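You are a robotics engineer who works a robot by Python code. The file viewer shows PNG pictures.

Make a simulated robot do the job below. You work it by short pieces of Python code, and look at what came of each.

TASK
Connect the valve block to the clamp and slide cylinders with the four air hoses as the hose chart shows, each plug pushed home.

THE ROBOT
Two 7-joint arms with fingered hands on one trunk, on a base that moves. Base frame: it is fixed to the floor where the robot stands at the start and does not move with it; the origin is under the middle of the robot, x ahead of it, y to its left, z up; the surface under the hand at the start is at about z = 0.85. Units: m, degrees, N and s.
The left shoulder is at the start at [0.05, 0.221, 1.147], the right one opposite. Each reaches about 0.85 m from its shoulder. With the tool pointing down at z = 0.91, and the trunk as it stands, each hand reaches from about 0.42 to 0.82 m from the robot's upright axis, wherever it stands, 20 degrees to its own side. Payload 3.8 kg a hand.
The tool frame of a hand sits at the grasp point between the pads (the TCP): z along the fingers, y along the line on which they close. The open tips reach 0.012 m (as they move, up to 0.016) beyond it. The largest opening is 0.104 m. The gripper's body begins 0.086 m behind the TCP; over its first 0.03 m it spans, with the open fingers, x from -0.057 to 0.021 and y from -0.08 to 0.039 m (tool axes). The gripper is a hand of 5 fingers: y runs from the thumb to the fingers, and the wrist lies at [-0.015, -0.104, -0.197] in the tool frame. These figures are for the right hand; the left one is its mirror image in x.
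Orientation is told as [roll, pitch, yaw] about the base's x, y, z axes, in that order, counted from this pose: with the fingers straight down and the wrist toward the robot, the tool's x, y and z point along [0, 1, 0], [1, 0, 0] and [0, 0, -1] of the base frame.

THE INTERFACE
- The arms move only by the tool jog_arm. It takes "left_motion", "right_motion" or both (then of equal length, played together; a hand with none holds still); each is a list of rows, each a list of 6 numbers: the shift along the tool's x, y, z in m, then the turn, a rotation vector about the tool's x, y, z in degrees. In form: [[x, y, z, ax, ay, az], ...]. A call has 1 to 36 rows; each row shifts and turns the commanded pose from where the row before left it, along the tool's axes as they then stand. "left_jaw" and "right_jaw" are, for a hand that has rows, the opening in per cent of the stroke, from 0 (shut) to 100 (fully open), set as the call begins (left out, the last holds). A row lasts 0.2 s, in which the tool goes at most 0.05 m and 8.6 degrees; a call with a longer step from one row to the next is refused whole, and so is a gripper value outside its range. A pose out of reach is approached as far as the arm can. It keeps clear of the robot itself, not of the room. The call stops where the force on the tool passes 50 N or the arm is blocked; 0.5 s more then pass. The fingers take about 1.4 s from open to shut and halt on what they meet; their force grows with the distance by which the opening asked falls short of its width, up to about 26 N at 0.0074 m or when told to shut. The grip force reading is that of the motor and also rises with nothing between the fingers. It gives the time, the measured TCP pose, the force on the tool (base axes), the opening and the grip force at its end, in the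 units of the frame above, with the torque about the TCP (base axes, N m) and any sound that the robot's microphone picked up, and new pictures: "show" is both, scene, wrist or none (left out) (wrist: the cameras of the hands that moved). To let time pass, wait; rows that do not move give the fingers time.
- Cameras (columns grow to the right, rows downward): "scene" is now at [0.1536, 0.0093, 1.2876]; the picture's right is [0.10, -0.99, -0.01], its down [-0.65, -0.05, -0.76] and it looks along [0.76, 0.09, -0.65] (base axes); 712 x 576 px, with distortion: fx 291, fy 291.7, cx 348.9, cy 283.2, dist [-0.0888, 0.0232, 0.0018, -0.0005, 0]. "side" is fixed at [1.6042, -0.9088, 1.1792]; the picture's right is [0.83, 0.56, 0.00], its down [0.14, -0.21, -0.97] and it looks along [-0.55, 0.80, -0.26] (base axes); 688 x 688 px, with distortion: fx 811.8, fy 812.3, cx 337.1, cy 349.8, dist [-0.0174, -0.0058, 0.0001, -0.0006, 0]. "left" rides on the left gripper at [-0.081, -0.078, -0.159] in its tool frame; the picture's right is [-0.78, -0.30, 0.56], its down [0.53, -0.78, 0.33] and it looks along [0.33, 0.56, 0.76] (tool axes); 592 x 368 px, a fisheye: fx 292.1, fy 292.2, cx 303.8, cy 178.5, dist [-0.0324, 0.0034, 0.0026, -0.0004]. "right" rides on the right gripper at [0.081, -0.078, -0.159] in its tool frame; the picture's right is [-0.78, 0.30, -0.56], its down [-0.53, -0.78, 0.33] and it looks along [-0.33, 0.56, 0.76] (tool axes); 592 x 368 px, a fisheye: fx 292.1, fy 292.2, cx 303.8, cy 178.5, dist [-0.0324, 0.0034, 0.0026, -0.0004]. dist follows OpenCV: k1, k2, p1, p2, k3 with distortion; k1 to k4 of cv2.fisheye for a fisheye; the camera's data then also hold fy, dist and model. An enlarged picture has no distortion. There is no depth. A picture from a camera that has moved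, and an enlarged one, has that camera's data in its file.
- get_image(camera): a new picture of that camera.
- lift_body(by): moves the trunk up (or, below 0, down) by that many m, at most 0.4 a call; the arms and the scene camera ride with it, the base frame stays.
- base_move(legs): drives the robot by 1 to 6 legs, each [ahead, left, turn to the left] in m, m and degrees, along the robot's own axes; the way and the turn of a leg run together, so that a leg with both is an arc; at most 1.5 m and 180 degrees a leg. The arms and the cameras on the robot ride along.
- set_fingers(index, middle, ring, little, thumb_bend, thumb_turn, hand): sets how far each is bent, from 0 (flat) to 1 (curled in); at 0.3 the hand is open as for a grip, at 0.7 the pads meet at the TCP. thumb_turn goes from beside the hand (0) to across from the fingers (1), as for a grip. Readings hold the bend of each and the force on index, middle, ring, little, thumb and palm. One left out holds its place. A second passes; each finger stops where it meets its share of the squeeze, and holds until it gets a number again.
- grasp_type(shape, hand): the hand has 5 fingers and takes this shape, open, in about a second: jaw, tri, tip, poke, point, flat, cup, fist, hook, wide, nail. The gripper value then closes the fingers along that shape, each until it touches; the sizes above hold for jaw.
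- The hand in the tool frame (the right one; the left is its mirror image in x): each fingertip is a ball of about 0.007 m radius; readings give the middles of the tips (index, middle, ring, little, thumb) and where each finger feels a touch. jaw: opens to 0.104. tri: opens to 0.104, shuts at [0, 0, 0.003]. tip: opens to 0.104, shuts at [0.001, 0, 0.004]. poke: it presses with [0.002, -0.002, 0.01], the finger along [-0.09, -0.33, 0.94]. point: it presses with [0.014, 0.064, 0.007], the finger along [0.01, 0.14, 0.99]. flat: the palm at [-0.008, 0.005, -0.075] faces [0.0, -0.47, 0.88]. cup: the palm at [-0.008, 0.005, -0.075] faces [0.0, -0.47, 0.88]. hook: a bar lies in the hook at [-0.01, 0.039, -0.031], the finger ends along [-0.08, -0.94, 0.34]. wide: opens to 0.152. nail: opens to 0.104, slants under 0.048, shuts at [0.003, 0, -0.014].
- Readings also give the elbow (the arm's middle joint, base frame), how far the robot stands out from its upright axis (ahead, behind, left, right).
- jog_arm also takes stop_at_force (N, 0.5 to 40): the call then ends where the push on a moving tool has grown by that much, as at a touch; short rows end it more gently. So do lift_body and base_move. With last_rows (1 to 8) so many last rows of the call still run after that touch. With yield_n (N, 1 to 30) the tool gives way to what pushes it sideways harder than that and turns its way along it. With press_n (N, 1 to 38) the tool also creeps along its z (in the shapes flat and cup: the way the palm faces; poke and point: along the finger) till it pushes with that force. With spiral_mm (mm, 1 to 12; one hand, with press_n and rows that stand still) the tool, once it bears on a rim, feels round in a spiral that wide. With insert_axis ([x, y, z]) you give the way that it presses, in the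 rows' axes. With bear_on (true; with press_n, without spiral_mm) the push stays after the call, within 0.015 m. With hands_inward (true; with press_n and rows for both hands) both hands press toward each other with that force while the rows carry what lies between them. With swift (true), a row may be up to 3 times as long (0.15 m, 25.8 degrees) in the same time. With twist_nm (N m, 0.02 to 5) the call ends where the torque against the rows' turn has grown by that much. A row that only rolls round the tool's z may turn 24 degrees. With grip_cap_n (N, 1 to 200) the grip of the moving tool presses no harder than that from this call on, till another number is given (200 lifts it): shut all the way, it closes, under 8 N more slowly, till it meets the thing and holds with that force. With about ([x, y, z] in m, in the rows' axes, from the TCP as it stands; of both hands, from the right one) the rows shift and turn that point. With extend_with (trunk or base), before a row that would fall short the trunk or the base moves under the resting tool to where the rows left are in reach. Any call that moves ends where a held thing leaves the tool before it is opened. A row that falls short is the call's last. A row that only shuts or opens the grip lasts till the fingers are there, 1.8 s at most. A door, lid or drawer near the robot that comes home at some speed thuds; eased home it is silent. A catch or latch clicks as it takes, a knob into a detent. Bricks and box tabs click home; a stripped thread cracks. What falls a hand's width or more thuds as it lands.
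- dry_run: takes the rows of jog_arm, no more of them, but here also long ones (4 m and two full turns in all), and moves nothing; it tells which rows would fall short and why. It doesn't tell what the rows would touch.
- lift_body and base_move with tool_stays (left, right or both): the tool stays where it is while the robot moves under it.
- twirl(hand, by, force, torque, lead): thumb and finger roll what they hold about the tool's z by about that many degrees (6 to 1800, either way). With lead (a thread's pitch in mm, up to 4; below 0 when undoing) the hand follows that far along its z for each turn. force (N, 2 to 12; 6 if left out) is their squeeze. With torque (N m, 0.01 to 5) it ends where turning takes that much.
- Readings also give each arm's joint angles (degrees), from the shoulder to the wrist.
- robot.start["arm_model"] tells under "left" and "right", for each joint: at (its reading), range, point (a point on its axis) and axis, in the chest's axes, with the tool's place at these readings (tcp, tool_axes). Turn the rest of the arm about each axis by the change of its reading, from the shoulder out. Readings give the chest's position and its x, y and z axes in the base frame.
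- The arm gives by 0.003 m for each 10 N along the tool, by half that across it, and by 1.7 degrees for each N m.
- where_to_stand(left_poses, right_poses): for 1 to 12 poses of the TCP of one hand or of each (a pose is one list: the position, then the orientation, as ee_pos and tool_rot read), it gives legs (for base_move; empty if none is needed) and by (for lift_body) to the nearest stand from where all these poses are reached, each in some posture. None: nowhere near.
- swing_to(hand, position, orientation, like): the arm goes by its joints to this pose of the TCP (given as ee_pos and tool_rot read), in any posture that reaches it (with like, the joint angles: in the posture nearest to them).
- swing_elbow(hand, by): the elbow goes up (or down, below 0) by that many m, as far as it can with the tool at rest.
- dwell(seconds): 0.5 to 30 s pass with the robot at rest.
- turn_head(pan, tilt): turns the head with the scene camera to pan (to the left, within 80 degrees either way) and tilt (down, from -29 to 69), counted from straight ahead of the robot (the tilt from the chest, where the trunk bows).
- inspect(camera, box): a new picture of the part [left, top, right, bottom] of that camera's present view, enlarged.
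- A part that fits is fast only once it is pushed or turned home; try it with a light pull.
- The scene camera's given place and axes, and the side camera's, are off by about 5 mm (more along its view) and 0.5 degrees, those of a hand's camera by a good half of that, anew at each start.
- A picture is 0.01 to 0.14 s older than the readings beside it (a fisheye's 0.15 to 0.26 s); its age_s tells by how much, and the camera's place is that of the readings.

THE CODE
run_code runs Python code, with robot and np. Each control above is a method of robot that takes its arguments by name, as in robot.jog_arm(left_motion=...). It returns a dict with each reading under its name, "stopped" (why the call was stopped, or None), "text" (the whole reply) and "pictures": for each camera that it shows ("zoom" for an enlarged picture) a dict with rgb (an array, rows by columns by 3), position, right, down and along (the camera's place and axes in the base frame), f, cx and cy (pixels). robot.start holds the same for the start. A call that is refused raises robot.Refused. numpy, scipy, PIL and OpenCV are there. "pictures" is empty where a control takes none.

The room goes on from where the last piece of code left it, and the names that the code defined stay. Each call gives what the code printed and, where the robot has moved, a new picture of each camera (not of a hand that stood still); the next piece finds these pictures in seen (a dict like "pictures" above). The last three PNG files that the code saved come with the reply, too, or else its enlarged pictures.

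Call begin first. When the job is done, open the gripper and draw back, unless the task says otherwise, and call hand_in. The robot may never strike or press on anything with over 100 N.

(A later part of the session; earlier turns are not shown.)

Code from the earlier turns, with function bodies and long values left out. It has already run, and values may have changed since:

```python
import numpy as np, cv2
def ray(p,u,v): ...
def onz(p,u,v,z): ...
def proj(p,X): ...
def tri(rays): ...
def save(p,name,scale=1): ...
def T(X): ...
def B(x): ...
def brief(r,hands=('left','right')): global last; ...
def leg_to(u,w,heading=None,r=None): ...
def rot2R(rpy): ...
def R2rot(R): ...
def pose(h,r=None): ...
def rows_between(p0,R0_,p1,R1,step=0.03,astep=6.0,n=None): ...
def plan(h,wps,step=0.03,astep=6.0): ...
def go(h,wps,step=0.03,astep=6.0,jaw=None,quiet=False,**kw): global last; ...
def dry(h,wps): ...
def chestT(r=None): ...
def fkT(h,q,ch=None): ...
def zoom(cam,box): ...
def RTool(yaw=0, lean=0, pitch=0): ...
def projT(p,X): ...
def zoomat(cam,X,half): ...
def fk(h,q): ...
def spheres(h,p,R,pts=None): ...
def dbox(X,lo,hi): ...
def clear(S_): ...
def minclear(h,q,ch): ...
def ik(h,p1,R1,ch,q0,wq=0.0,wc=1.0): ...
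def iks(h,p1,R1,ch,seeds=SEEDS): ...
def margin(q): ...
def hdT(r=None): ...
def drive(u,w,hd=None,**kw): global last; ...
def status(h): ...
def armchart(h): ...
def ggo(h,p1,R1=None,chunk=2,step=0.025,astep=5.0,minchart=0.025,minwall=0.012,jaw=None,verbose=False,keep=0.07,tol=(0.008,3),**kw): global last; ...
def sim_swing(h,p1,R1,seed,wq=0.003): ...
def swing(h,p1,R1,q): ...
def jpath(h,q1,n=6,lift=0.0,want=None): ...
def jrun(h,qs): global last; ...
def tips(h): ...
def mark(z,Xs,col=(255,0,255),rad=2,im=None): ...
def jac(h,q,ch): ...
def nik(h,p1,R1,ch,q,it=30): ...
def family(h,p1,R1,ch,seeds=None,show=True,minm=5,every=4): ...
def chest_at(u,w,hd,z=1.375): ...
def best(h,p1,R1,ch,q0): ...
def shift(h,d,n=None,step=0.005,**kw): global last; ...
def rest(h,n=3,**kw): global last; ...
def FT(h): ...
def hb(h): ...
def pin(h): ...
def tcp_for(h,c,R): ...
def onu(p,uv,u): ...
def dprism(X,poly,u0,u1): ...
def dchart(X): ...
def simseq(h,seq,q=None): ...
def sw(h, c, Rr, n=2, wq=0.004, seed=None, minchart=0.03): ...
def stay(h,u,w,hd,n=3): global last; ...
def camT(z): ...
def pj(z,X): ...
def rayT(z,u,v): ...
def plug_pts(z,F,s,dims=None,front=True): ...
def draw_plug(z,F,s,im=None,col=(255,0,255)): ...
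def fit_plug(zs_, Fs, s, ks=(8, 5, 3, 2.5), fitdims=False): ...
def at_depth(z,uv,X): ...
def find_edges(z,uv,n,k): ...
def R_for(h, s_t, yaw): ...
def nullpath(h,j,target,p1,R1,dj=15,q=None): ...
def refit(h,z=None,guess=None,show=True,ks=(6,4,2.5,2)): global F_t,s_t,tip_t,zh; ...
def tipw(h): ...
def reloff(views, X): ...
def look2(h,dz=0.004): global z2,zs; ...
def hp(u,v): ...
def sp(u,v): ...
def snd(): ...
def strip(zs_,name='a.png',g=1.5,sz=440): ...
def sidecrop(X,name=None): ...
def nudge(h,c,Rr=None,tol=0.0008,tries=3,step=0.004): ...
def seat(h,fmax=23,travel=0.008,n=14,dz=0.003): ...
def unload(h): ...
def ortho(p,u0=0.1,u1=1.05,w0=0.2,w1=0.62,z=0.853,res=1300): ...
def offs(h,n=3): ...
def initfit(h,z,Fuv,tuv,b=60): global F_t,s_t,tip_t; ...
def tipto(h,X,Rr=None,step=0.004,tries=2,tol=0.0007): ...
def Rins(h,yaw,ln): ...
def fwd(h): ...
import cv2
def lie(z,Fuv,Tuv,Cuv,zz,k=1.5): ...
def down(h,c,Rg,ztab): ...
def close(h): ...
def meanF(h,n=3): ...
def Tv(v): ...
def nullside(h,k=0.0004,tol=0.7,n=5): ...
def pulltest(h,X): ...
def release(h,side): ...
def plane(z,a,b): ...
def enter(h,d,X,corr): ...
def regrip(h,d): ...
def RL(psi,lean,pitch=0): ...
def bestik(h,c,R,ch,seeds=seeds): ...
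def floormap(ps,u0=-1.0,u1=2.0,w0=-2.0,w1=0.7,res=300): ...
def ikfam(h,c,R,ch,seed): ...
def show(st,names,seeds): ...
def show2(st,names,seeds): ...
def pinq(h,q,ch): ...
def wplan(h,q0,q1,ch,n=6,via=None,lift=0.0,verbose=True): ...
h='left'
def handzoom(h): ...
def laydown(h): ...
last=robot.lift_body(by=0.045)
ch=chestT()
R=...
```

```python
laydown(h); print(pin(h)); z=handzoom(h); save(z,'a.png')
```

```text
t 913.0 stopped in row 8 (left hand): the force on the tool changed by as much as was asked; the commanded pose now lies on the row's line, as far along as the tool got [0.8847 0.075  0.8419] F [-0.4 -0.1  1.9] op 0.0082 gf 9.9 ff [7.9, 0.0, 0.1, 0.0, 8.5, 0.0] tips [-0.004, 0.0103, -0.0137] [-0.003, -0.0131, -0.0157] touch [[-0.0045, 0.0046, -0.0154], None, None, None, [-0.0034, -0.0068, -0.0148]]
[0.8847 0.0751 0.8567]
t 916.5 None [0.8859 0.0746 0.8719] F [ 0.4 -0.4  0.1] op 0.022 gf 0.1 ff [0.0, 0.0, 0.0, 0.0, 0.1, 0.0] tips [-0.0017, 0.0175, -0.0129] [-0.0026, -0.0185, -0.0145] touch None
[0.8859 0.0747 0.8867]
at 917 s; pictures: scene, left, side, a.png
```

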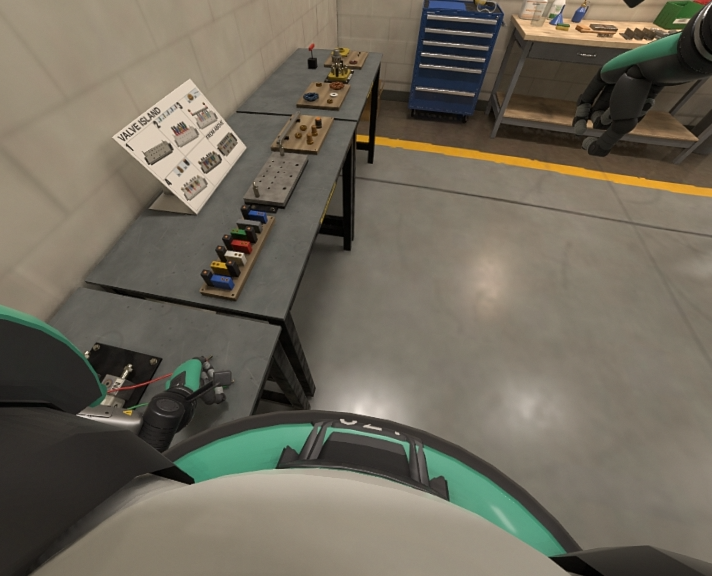

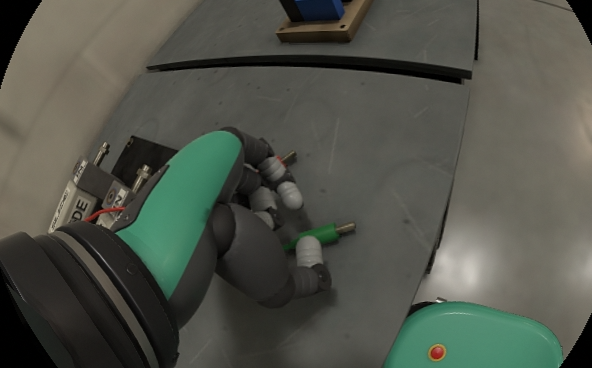

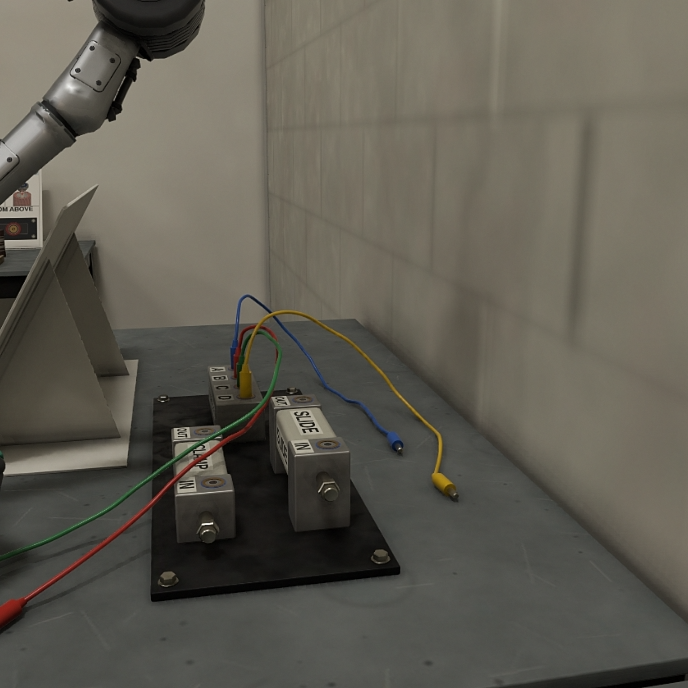

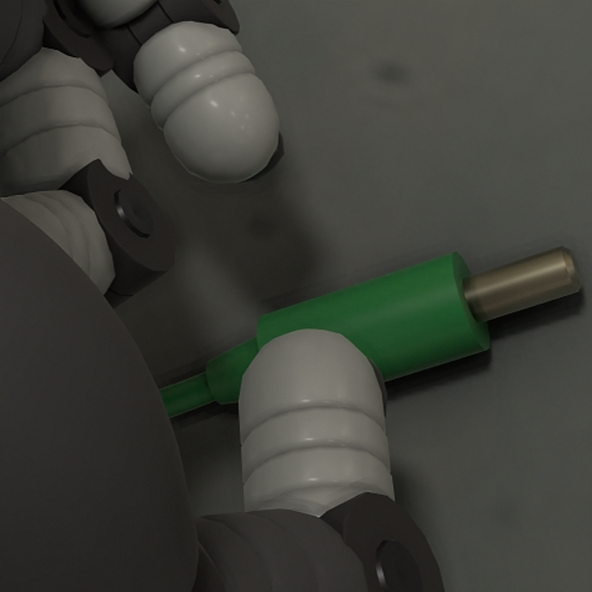

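```python
sw(h,(0.90,0.10,0.98),RL(40,-12),n=1)
sw(h,(0.88,0.25,1.10),RL(15,-10),n=2)
ch=chestT(); q0=np.array(last['left_joint angles'],float)
R=RL(3,-26); 
for c in [(0.66,0.50,1.10),(0.65,0.509,0.95),(0.65,0.509,0.858)]:
    print(c,ikfam(h,c,R,ch,[-13,84,-106,64,122,52,85]))
for dz in (0.04,0.07):
    ch2=chest_at(0.693,-0.242,-89.7,1.372-dz)
    print(dz,ikfam(h,(0.65,0.509,0.858),R,ch2,[-13,84,-106,64,122,52,85]))
```

```text
plan bad [  36.   98. -104.  144.  -12.  -67.  144.] 4.104712935293846 {'chart': 0.084, 'wall': 0.256, 'table': 0.067, 'valve': 0.285, 'slide': 0.212, 'clamp': 0.126, 'card': 0.317} 0.005913306164935001
Traceback (most recent call last):
  File "code188", line 1, in <module>
    sw(h,(0.90,0.10,0.98),RL(40,-12),n=1)
    ~~^^^^^^^^^^^^^^^^^^^^^^^^^^^^^^^^^^^
  File "code44", line 12, in sw
    print('plan bad',qn.round(0),e,m,dev); raise RuntimeError('plan')
                                           ^^^^^^^^^^^^^^^^^^^^^^^^^^
RuntimeError: plan
at 917 s; pictures: none, as the robot has not moved
```

```python
sw(h,(0.915,0.12,0.95),RL(40,-12),n=1)
sw(h,(0.92,0.29,1.08),RL(15,-10),n=2)
ch=chestT(); q0=np.array(last['left_joint angles'],float)
R=RL(3,-26); 
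for c in [(0.66,0.50,1.10),(0.65,0.509,0.95),(0.65,0.509,0.858)]:
    print(c,ikfam(h,c,R,ch,[-13,84,-106,64,122,52,85]))
for dz in (0.04,0.07):
    ch2=chest_at(0.693,-0.242,-89.7,1.372-dz)
    print(dz,ikfam(h,(0.65,0.509,0.858),R,ch2,[-13,84,-106,64,122,52,85]))
```

```text
t 917.6 None [24.0, 94.7, -91.1, 137.1, -11.0, -63.7, 145.8] dq 1 0.109 0.256
t 917.6 stopped None
  left T [0.9162 0.1195 0.9342] rot [-11.7, 0.0, 6.5] F [0.2, 0.2, -0.7] op 0.0219 gf 0.2 q [24.0, 94.7, -91.1, 137.1, -11.0, -63.7, 145.8] elbT [0.7049 0.2724 1.3688]
  base T [ 0.6931 -0.242 ] -43.1 chest [ 0.6646 -0.2411  1.3721] trunk [-0.442, 0.014]
  t 918.8 None [28.1, 113.0, -85.3, 140.4, 5.8, -55.0, 145.1] dq 0 0.141 0.27
  t 920.0 None [39.0, 125.4, -82.0, 136.3, 31.4, -49.7, 130.3] dq 0 0.19 0.268
t 920.0 stopped None
  left T [0.9197 0.2909 1.0642] rot [-10.1, -0.1, 31.7] F [0.1, 0.6, -0.3] op 0.0219 gf 0.1 q [39.0, 125.4, -82.0, 136.3, 31.4, -49.7, 130.3] elbT [0.6137 0.2355 1.4885]
  base T [ 0.6931 -0.242 ] -43.1 chest [ 0.6637 -0.2408  1.3738] trunk [-0.442, 0.014]
(0.66, 0.5, 1.1) (array([ -18.8496,  119.8461, -105.5136,   96.0365,  110.2197,   56.2492,
         91.7064]), {'chart': 0.21, 'wall': 0.061, 'table': 0.247, 'valve': 0.227, 'slide': 0.192, 'clamp': 0.257, 'card': 0.524})
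(0.65, 0.509, 0.95) (array([ -12.7403,   94.4106, -105.1853,   74.8888,  119.1929,   51.9248,
         83.9924]), {'chart': 0.154, 'wall': 0.052, 'table': 0.097, 'valve': 0.116, 'slide': 0.078, 'clamp': 0.169, 'card': 0.492})
(0.65, 0.509, 0.858) (array([ -12.0519,   75.724 , -105.3599,   53.4179,  122.0639,   47.9095,
         86.1184]), {'chart': 0.102, 'wall': 0.052, 'table': 0.005, 'valve': 0.065, 'slide': 0.067, 'clamp': 0.147, 'card': 0.478})
0.04 (array([ -12.0913,   84.3383, -105.4077,   63.8343,  121.1348,   50.5516,
         84.9624]), {'chart': 0.108, 'wall': 0.052, 'table': 0.005, 'valve': 0.065, 'slide': 0.067, 'clamp': 0.147, 'card': 0.465})
0.07 (array([ -12.4034,   89.8076, -105.4175,   69.9151,  120.0906,   52.495 ,
         85.207 ]), {'chart': 0.109, 'wall': 0.052, 'table': 0.005, 'valve': 0.065, 'slide': 0.067, 'clamp': 0.147, 'card': 0.454})
at 920 s; pictures: scene, left, side
```

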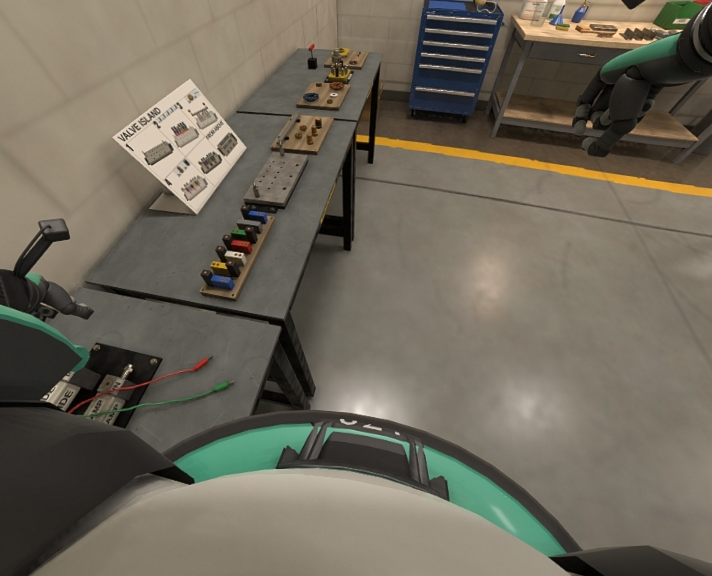

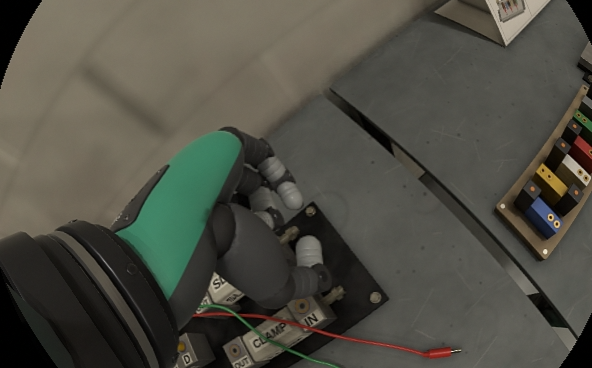

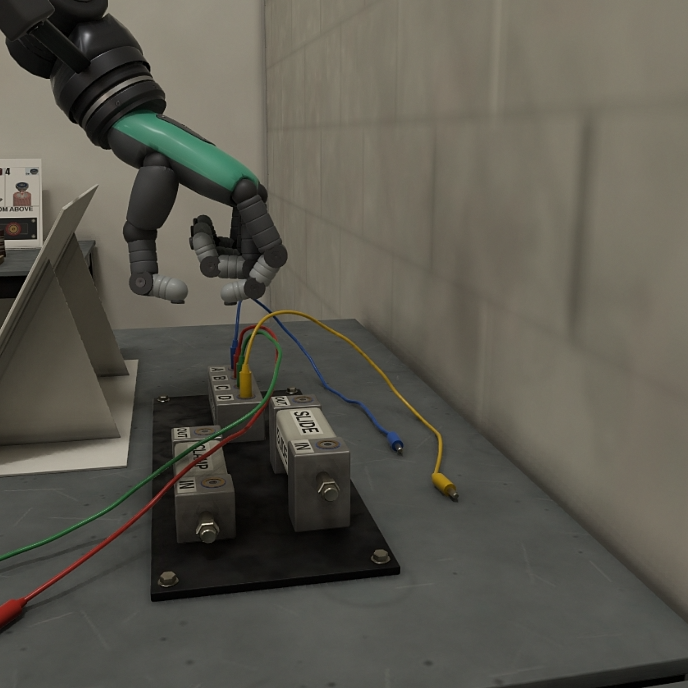

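```python
ch=chestT(); q0=np.array(last['left_joint angles'],float)
q1=ikfam(h,(0.72,0.49,1.12),RL(3,-26),ch,[-13,110,-106,94,122,52,85]); print(q1)
qs=wplan(h,q0,q1[0],ch,n=6,lift=0.03)
```

```text
(array([-27.832 , 128.7542, -94.3024, 103.8317, 113.8883,  52.692 ,
        92.3648]), {'chart': 0.214, 'wall': 0.071, 'table': 0.267, 'valve': 0.253, 'slide': 0.206, 'clamp': 0.266, 'card': 0.47})
    [ 31. 136. -79. 133.  45. -33. 124.] [0.886 0.323 1.104] z [ 0.17 -0.14 -0.98] y [ 0.21  0.97 -0.1 ] {'chart': 0.195, 'wall': 0.231, 'slide': 0.186, 'valve': 0.297, 'table': 0.26}
    [ 22. 143. -80. 127.  59. -16. 118.] [0.853 0.357 1.121] z [ 0.21 -0.21 -0.96] y [ 0.15  0.97 -0.18] {'chart': 0.201, 'wall': 0.193, 'slide': 0.199, 'valve': 0.284, 'table': 0.273}
    [ 10. 145. -84. 121.  73.   1. 111.] [0.82  0.39  1.131] z [ 0.27 -0.23 -0.94] y [ 0.09  0.97 -0.22] {'chart': 0.208, 'wall': 0.158, 'slide': 0.206, 'valve': 0.274, 'table': 0.28}
    [ -2. 144. -89. 116.  86.  19. 105.] [0.787 0.423 1.134] z [ 0.33 -0.2  -0.92] y [ 0.05  0.98 -0.2 ] {'chart': 0.216, 'wall': 0.126, 'slide': 0.21, 'valve': 0.266, 'table': 0.281}
    [-15. 138. -93. 110. 100.  36.  99.] [0.753 0.457 1.13 ] z [ 0.39 -0.13 -0.91] y [ 0.03  0.99 -0.13] {'chart': 0.221, 'wall': 0.097, 'slide': 0.213, 'valve': 0.262, 'table': 0.277}
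    [-28. 129. -94. 104. 114.  53.  92.] [0.72 0.49 1.12] z [ 0.44 -0.02 -0.9 ] y [ 0.05  1.   -0.  ] {'chart': 0.214, 'wall': 0.071, 'slide': 0.206, 'valve': 0.253, 'table': 0.267}
at 920 s; pictures: none, as the robot has not moved
```

```python
jrun(h,qs)
pl=robot.get_image(camera='left')['pictures']['left']
save(ortho(pl,0.45,0.95,0.25,0.62,0.853,1800),'a.png')
```

```text
t 921.1 None [33.1, 136.3, -79.9, 132.7, 46.1, -33.3, 122.2] dq 2 0.195 0.23
  t 922.1 None [22.8, 143.0, -80.6, 127.1, 60.0, -16.1, 115.8] dq 2 0.201 0.193
  t 923.1 None [8.7, 146.0, -83.8, 121.2, 72.3, 2.6, 112.5] dq 1 0.209 0.159
  t 924.1 None [-0.9, 143.8, -89.0, 115.4, 83.5, 17.2, 107.3] dq 3 0.217 0.126
  t 925.1 None [-12.1, 138.3, -93.6, 110.3, 98.5, 33.5, 98.5] dq 3 0.219 0.099
  t 926.2 None [-23.4, 128.9, -95.9, 103.6, 111.9, 50.6, 91.5] dq 4 0.213 0.072
t 926.2 stopped None
  left T [0.7236 0.4884 1.1037] rot [-26.0, 0.3, 43.3] F [0.0, -0.9, -0.6] op 0.0219 gf 0.0 q [-23.4, 128.9, -95.9, 103.6, 111.9, 50.6, 91.5] elbT [0.7661 0.2266 1.5237]
  base T [ 0.693  -0.2419] -43.1 chest [ 0.6642 -0.2414  1.3713] trunk [-0.442, 0.014]
at 926 s; pictures: scene, left, side, a.png
```

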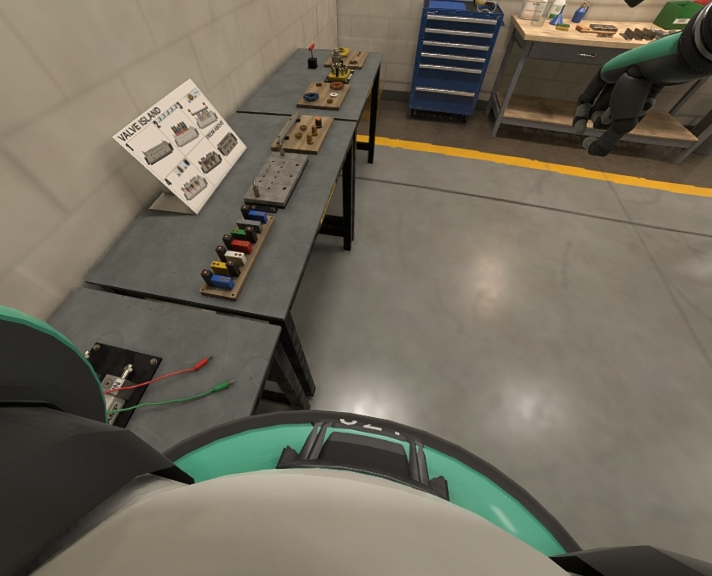

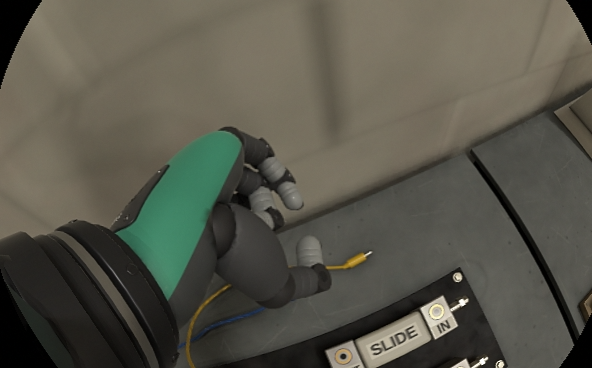

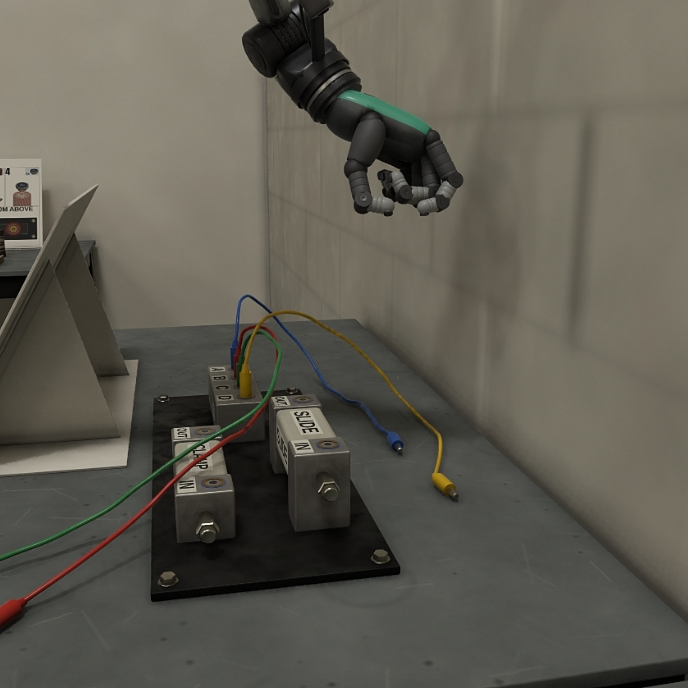

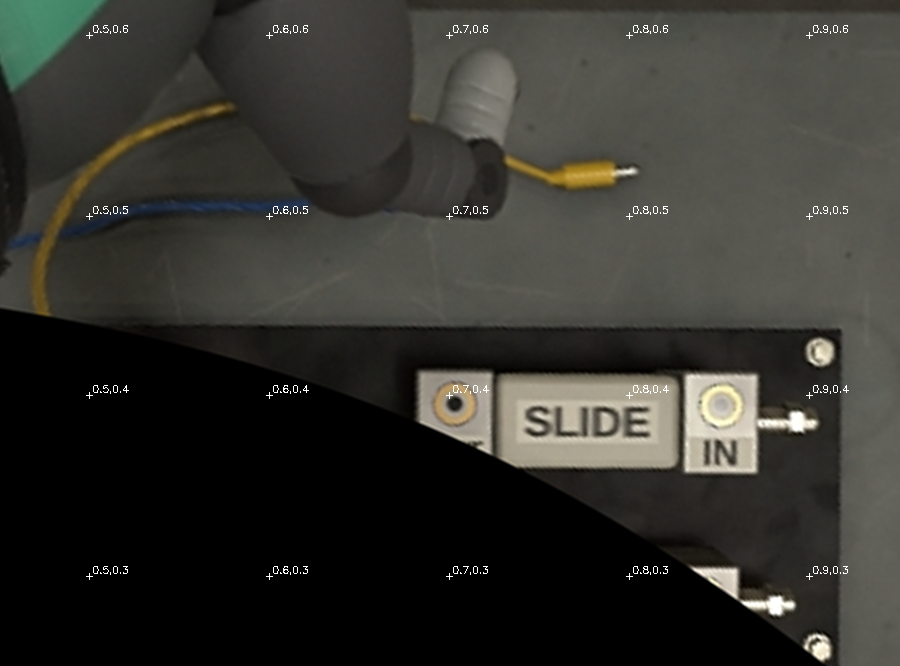

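```python
pl1=pl
ps=robot.get_image(camera='side')['pictures']['side']
save(pl,'b.png',2); zs_=zoom('side',[200,270,480,550]); save(zs_,'c.png',1.3)
# yellow pixels in side view
def ymask(p):
    hsv=cv2.cvtColor(p['rgb'],cv2.COLOR_RGB2HSV); return (hsv[...,0]>15)&(hsv[...,0]<30)&(hsv[...,1]>150)&(hsv[...,2]>50)
m1=ymask(pl); m2=ymask(zs_)
from scipy.ndimage import distance_transform_edt as edt
d2=edt(~m2)
ys,xs=np.nonzero(m1); sel=(xs<380)&(ys>240)
pts=[]
for x,y in list(zip(xs[sel],ys[sel]))[::8]:
    o,d=rayT(pl,x,y); zz=np.linspace(0.85,1.02,171); X=o+d*((zz-o[2])/d[2])[:,None]
    uv=projT(zs_,X); ok=(uv[:,0]>=0)&(uv[:,0]<zs_['rgb'].shape[1]-1)&(uv[:,1]>=0)&(uv[:,1]<zs_['rgb'].shape[0]-1)
    dd=np.where(ok,d2[np.clip(uv[:,1],0,687).astype(int),np.clip(uv[:,0],0,687).astype(int)],99)
    if dd.min()<1: pts.append(X[dd<1].mean(0))
pts=np.array(pts); print(pts[np.argsort(pts[:,0])].round(3)[::3])
```

```text
[[0.526 0.481 0.936]
 [0.527 0.532 0.881]
 [0.528 0.47  0.944]
 [0.528 0.485 0.933]
 [0.53  0.46  0.95 ]
 [0.53  0.454 0.954]
 [0.533 0.538 0.871]
 [0.534 0.545 0.864]
 [0.538 0.441 0.963]
 [0.545 0.545 0.864]
 [0.555 0.558 0.851]
 [0.741 0.52  0.873]
 [0.751 0.516 0.87 ]
 [0.756 0.519 0.876]
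 [0.763 0.518 0.889]
 [0.766 0.517 0.89 ]
 [0.768 0.518 0.89 ]
 [0.775 0.516 0.877]
 [0.779 0.515 0.884]
 [0.783 0.512 0.873]]
at 926 s; pictures: b.png, c.png
```

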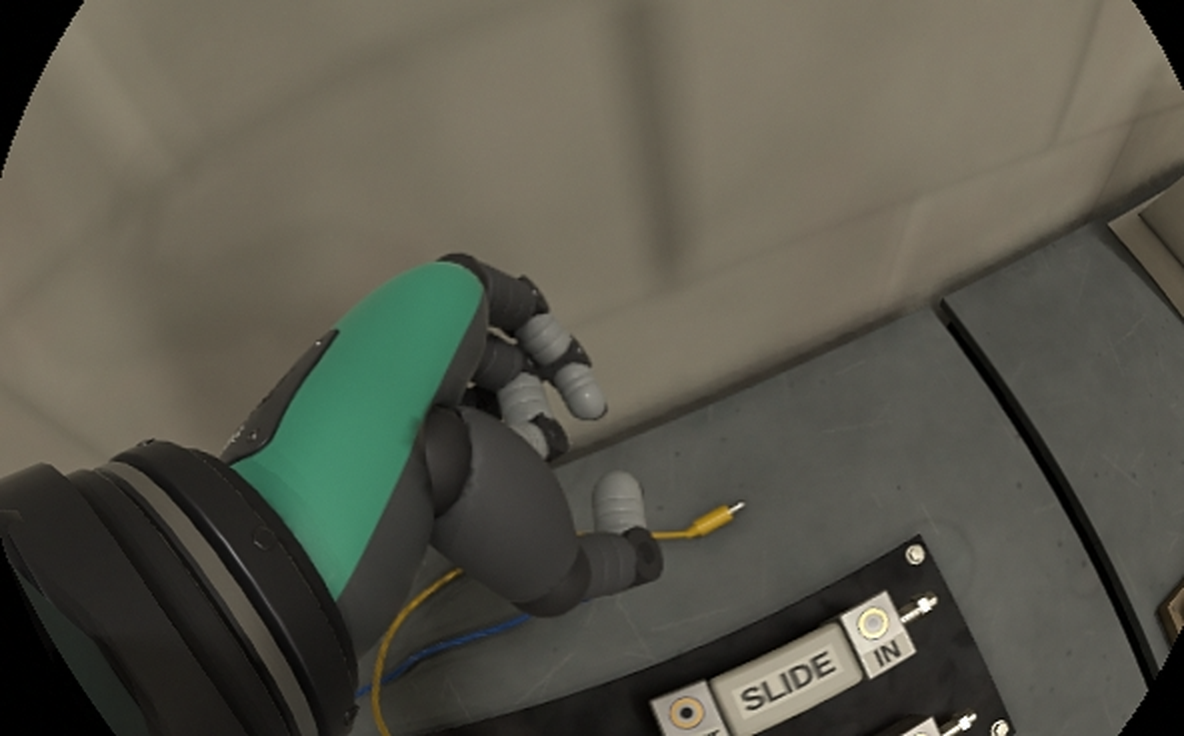

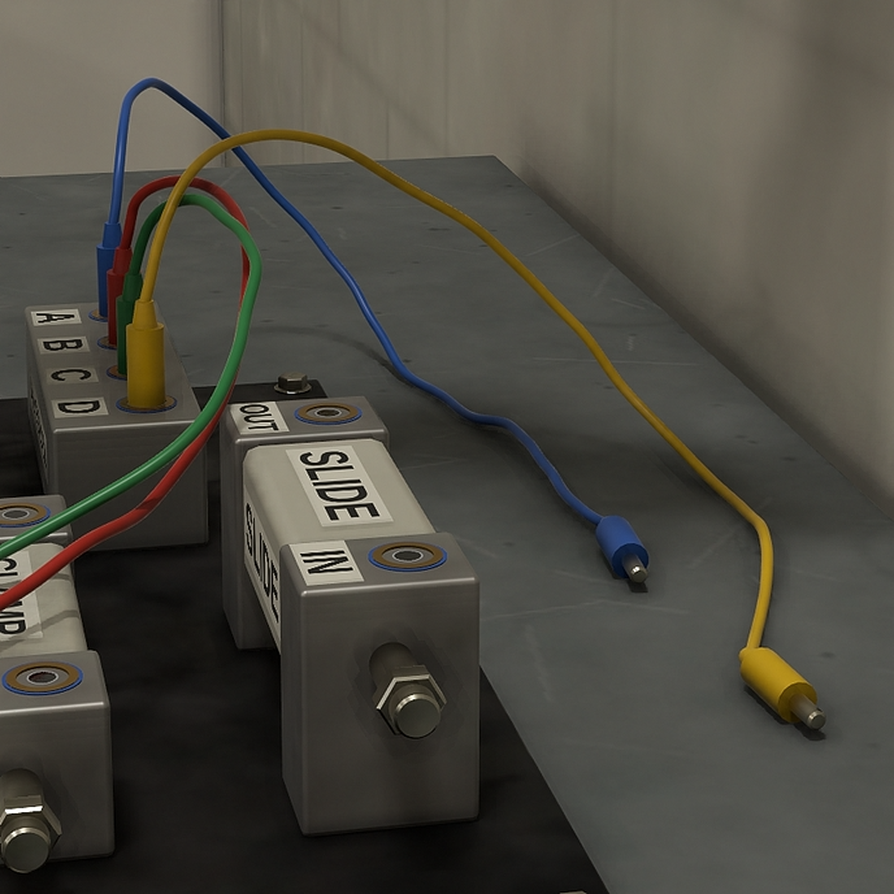

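```python
last=robot.lift_body(by=-0.04); print(last['stopped'],pin(h),chestT()[0])
sw(h,(0.675,0.505,0.97),RL(3,-26),n=2)
sw(h,(0.655,0.505,0.90),RL(3,-26),n=1); hb(h)
z=handzoom(h); save(z,'a.png',1.5); save(zoom('side',[260,300,480,520]),'b.png',1.2)
```

```text
None [0.7204 0.4894 1.0784] [ 0.6654 -0.241   1.3328]
  t 928.3 None [10.9, 122.4, -111.7, 96.4, 105.2, 37.5, 80.0] dq 1 0.175 0.063
  t 929.4 None [11.6, 110.4, -118.0, 87.0, 109.7, 43.7, 79.9] dq 1 0.161 0.055
t 929.4 stopped None
  left T [0.6789 0.5059 0.9561] rot [-26.0, 0.0, 43.4] F [0.3, -0.2, 1.2] op 0.0219 gf 0.1 q [11.6, 110.4, -118.0, 87.0, 109.7, 43.7, 79.9] elbT [0.675  0.2609 1.4043]
  base T [ 0.693  -0.2419] -43.1 chest [ 0.6655 -0.2408  1.3329] trunk [-0.402, 0.054]
  t 930.5 None [8.2, 94.0, -123.0, 74.8, 118.9, 50.3, 81.8] dq 1 0.13 0.057
t 930.5 stopped None
  left T [0.6588 0.5039 0.8852] rot [-26.0, 0.0, 43.9] F [-0.9, -0.5, 0.6] op 0.0219 gf 0.1 q [8.2, 94.0, -123.0, 74.8, 118.9, 50.3, 81.8] elbT [0.6878 0.2758 1.3261]
  base T [ 0.6931 -0.242 ] -43.1 chest [ 0.6668 -0.2407  1.3341] trunk [-0.402, 0.054]
t 930.5 None [0.6588 0.5039 0.8852] F [-0.3 -1.   0.6] op 0.0219 gf 0.1 ff [0.0, 0.0, 0.0, 0.0, 0.0, 0.0] tips [-0.0017, 0.0175, -0.0129] [-0.0023, -0.0176, -0.0156] touch None
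at 931 s; pictures: scene, right, left, side, a.png, b.png
```

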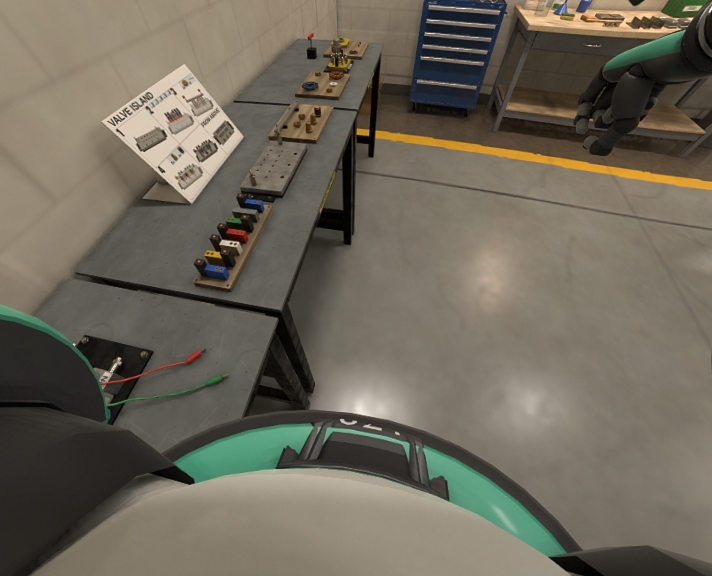

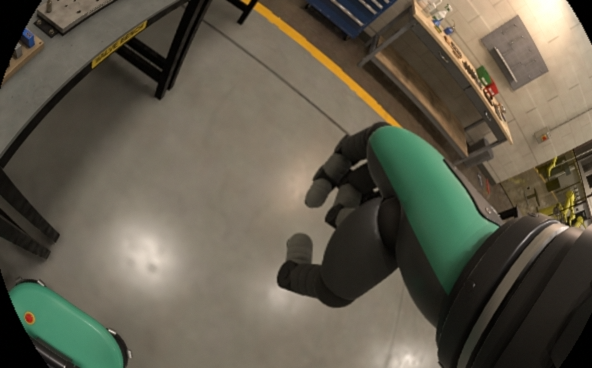

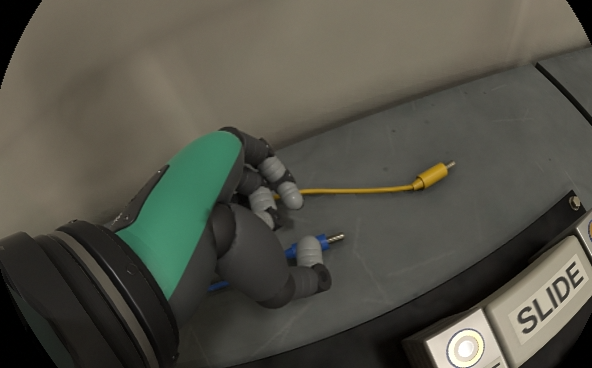

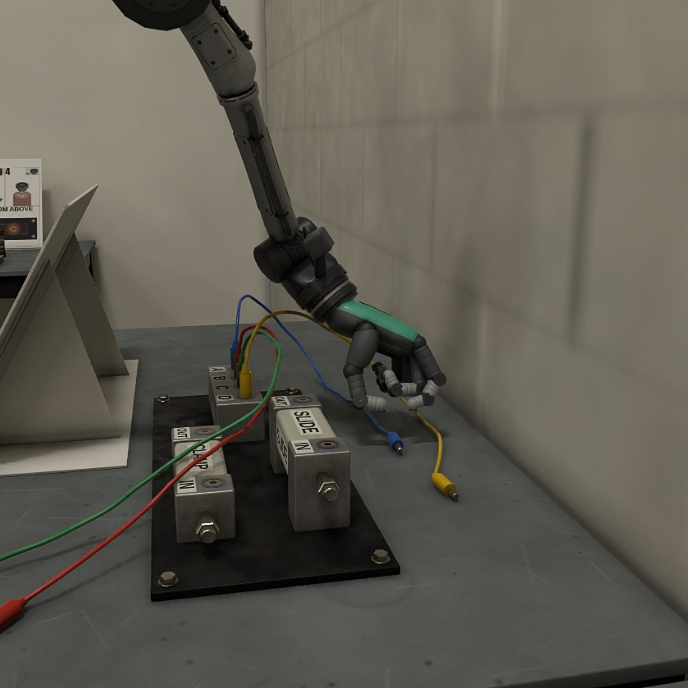

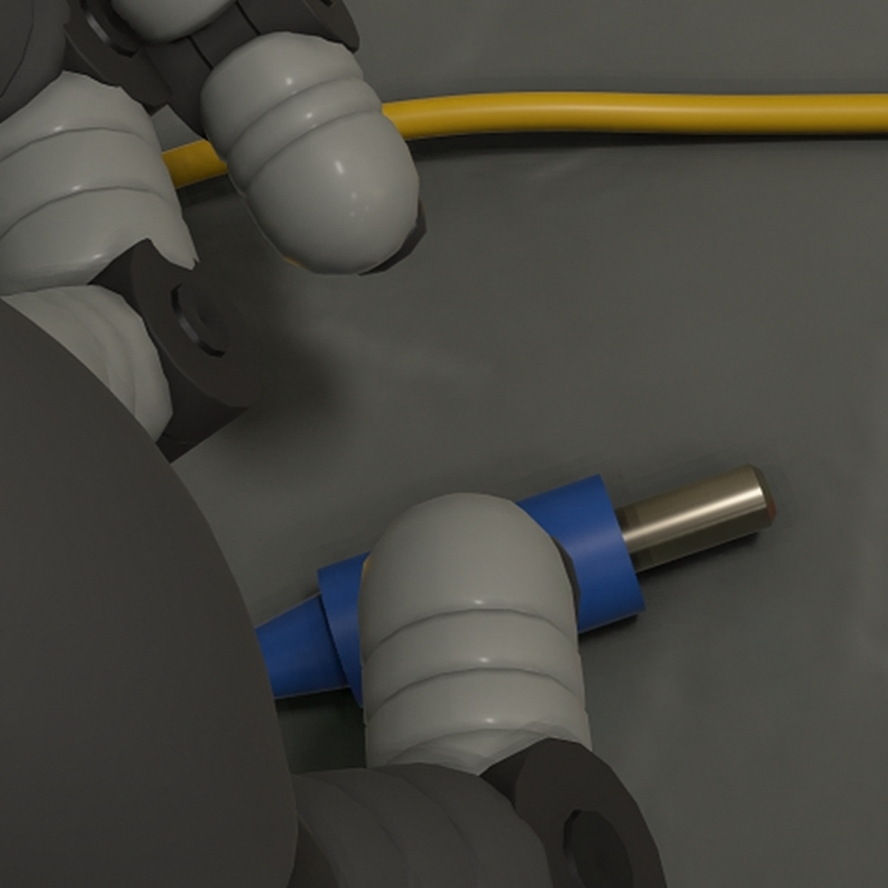

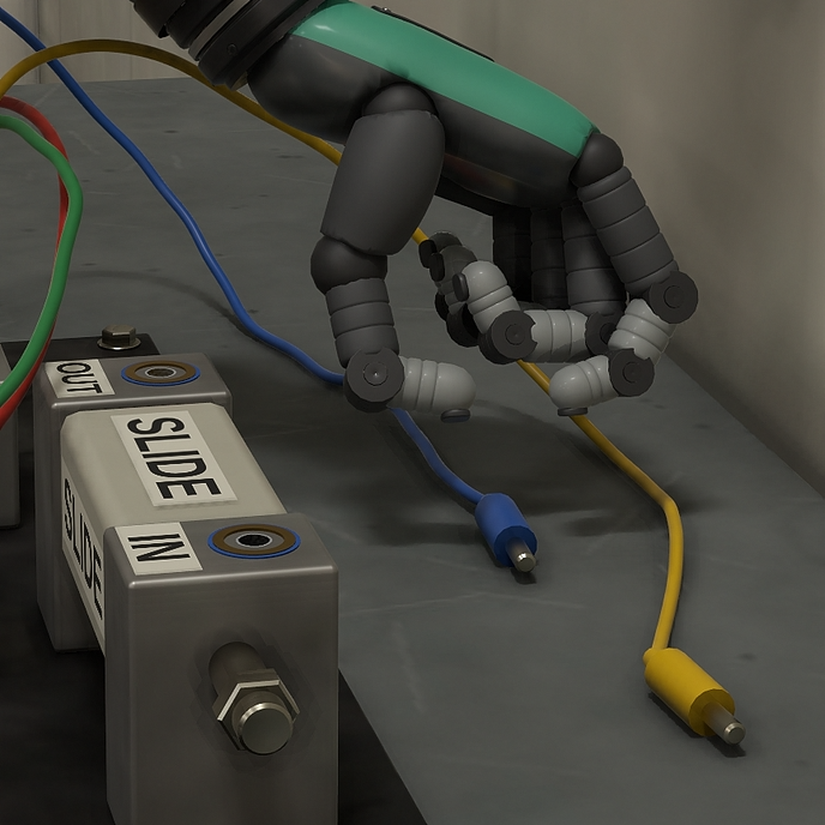

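```python
F,ax,yaw=lie(z,(622,543),(766,496),(290,655),0.8555,k=1.5)
psi=-np.degrees(np.arctan2(ax[1],ax[0])); print(psi, T(onz(z,450/1.5,115/1.5,0.851)),T(onz(z,190/1.5,165/1.5,0.851)))
Rg=RL(psi,-26)
down(h,F-ax*0.017,Rg,0.849); print(status(h))
z=handzoom(h); save(z,'a.png',1.5); save(zoom('side',[330,370,470,510]),'b.png',1.2)
```

```text
F [0.6702 0.5043 0.8555] ax [ 0.997  -0.0769  0.    ] yaw 175.6 stem 0.0134 L 0.0442
4.408240472116276 [0.6719 0.5544 0.851 ] [0.6456 0.5605 0.851 ]
above [0.6527 0.5052 0.8691]
t 935.9 stopped in row 7 (left hand): the force on the tool changed by as much as was asked; the commanded pose now lies on the row's line, as far along as the tool got [0.6557 0.5047 0.8439] F [ 0.8 -0.2 -0.3] op 0.0219 gf 0.0 ff [0.0, 0.0, 0.0, 0.1, 0.4, 0.0] tips [-0.0017, 0.0175, -0.0129] [-0.0024, -0.0185, -0.0154] touch [None, None, None, None, [0.0014, -0.0231, -0.0069]]
[0.6521 0.5049 0.8583] [ 0.7716 -0.2338 -0.3   ]
{'chart': 0.108, 'wall': 0.056, 'table': 0.006, 'valve': 0.063, 'slide': 0.063, 'clamp': 0.144, 'card': 0.459}
at 937 s; pictures: scene, left, side, a.png, b.png
```

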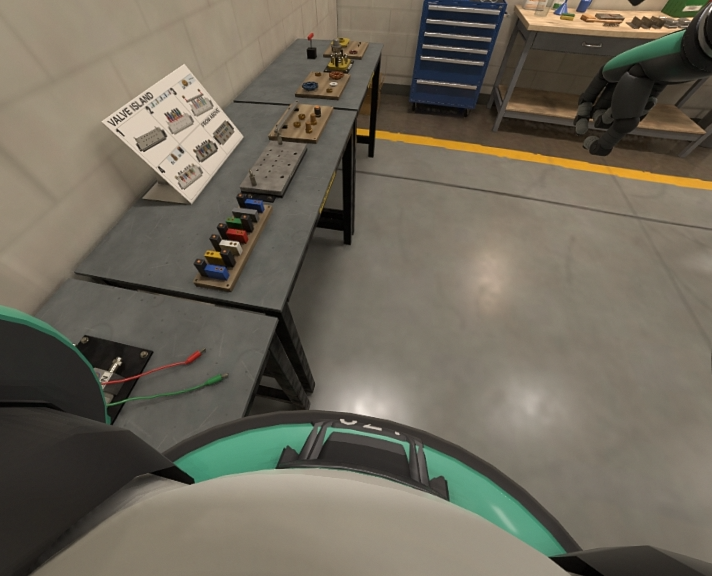

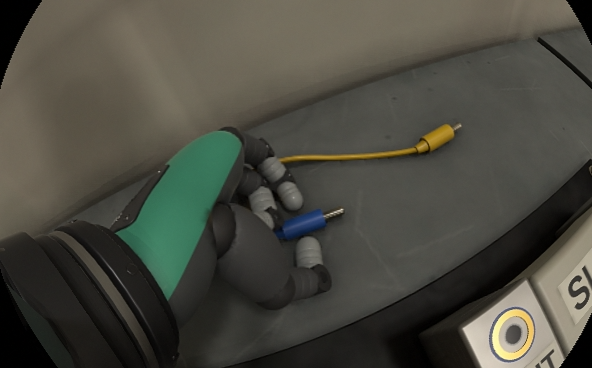

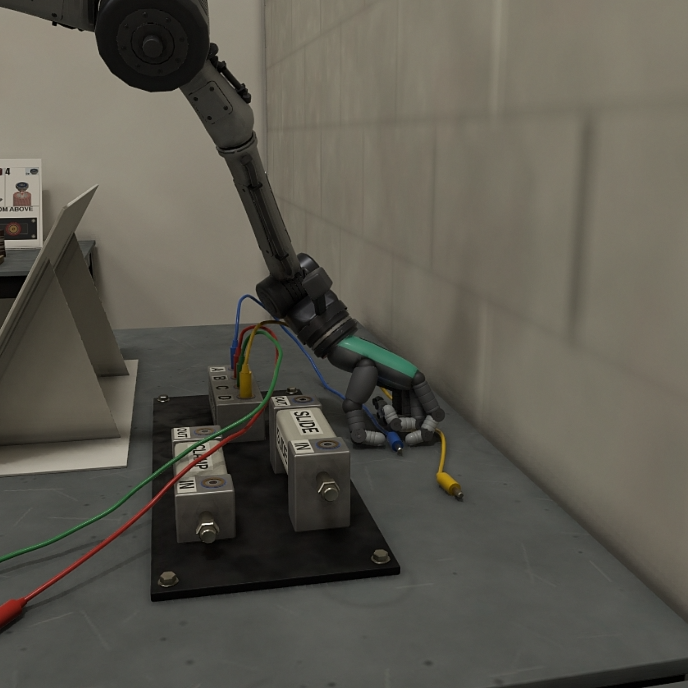

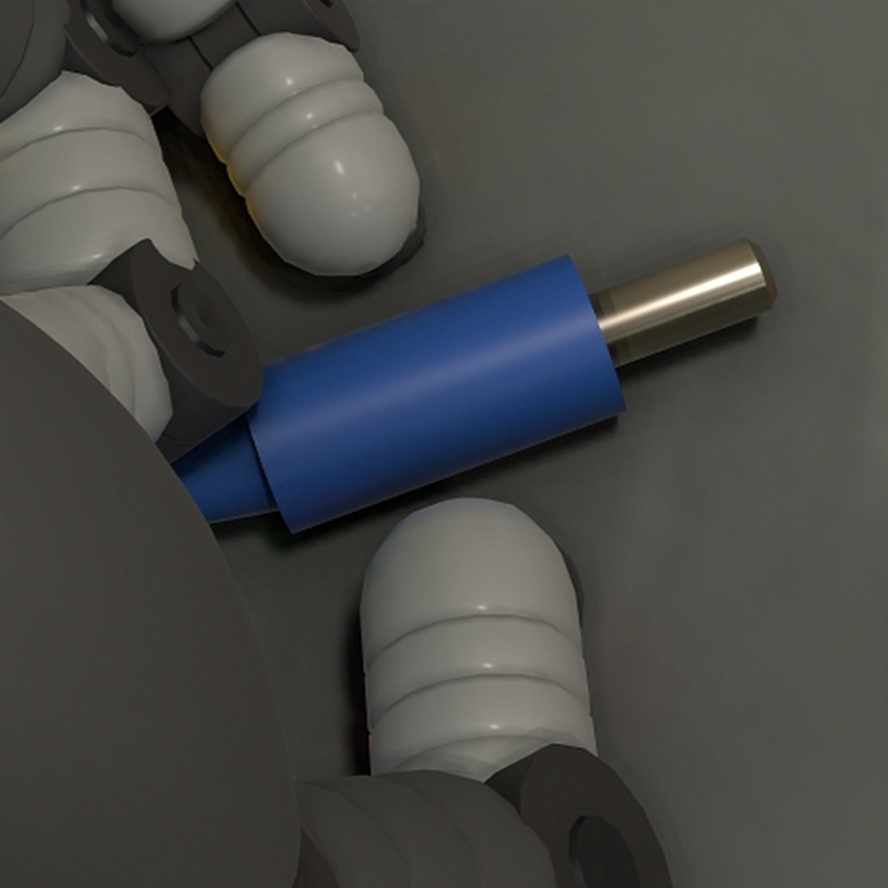

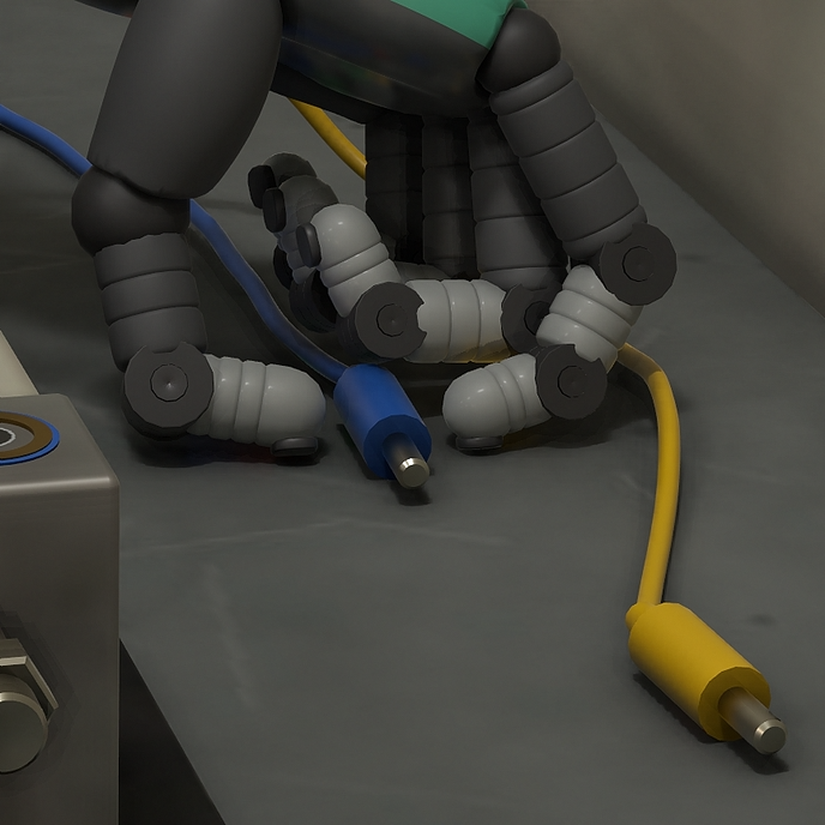

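```python
close(h); za=handzoom(h)
shift(h,np.array([0,0,0.024]),n=6); hb(h); z=handzoom(h); strip([za,z,zoom('side',[330,350,470,490])])
```

```text
t 942.5 None [0.6577 0.5065 0.843 ] F [-0.3  0.9  4.1] op 0.0064 gf 9.8 ff [10.7, 0.1, 0.0, 0.0, 9.6, 0.0] tips [-0.0038, 0.0086, -0.0132] [-0.0034, -0.0126, -0.0151] touch [[-0.0035, 0.0055, -0.0128], None, None, None, [-0.0025, -0.0085, -0.0138]]
[0.6541 0.5067 0.8574]
t 944.2 None [0.6575 0.5062 0.8658] F [ 1.2  0.3 -0.4] op 0.0069 gf 4.3 ff [4.4, 0.1, 0.1, 0.0, 4.2, 0.0] tips [-0.0046, 0.0098, -0.0131] [-0.0034, -0.0126, -0.0151] touch [[-0.0034, 0.0058, -0.0124], None, None, None, [-0.002, -0.0077, -0.0134]]
at 944 s; pictures: scene, left, side, a.png
```

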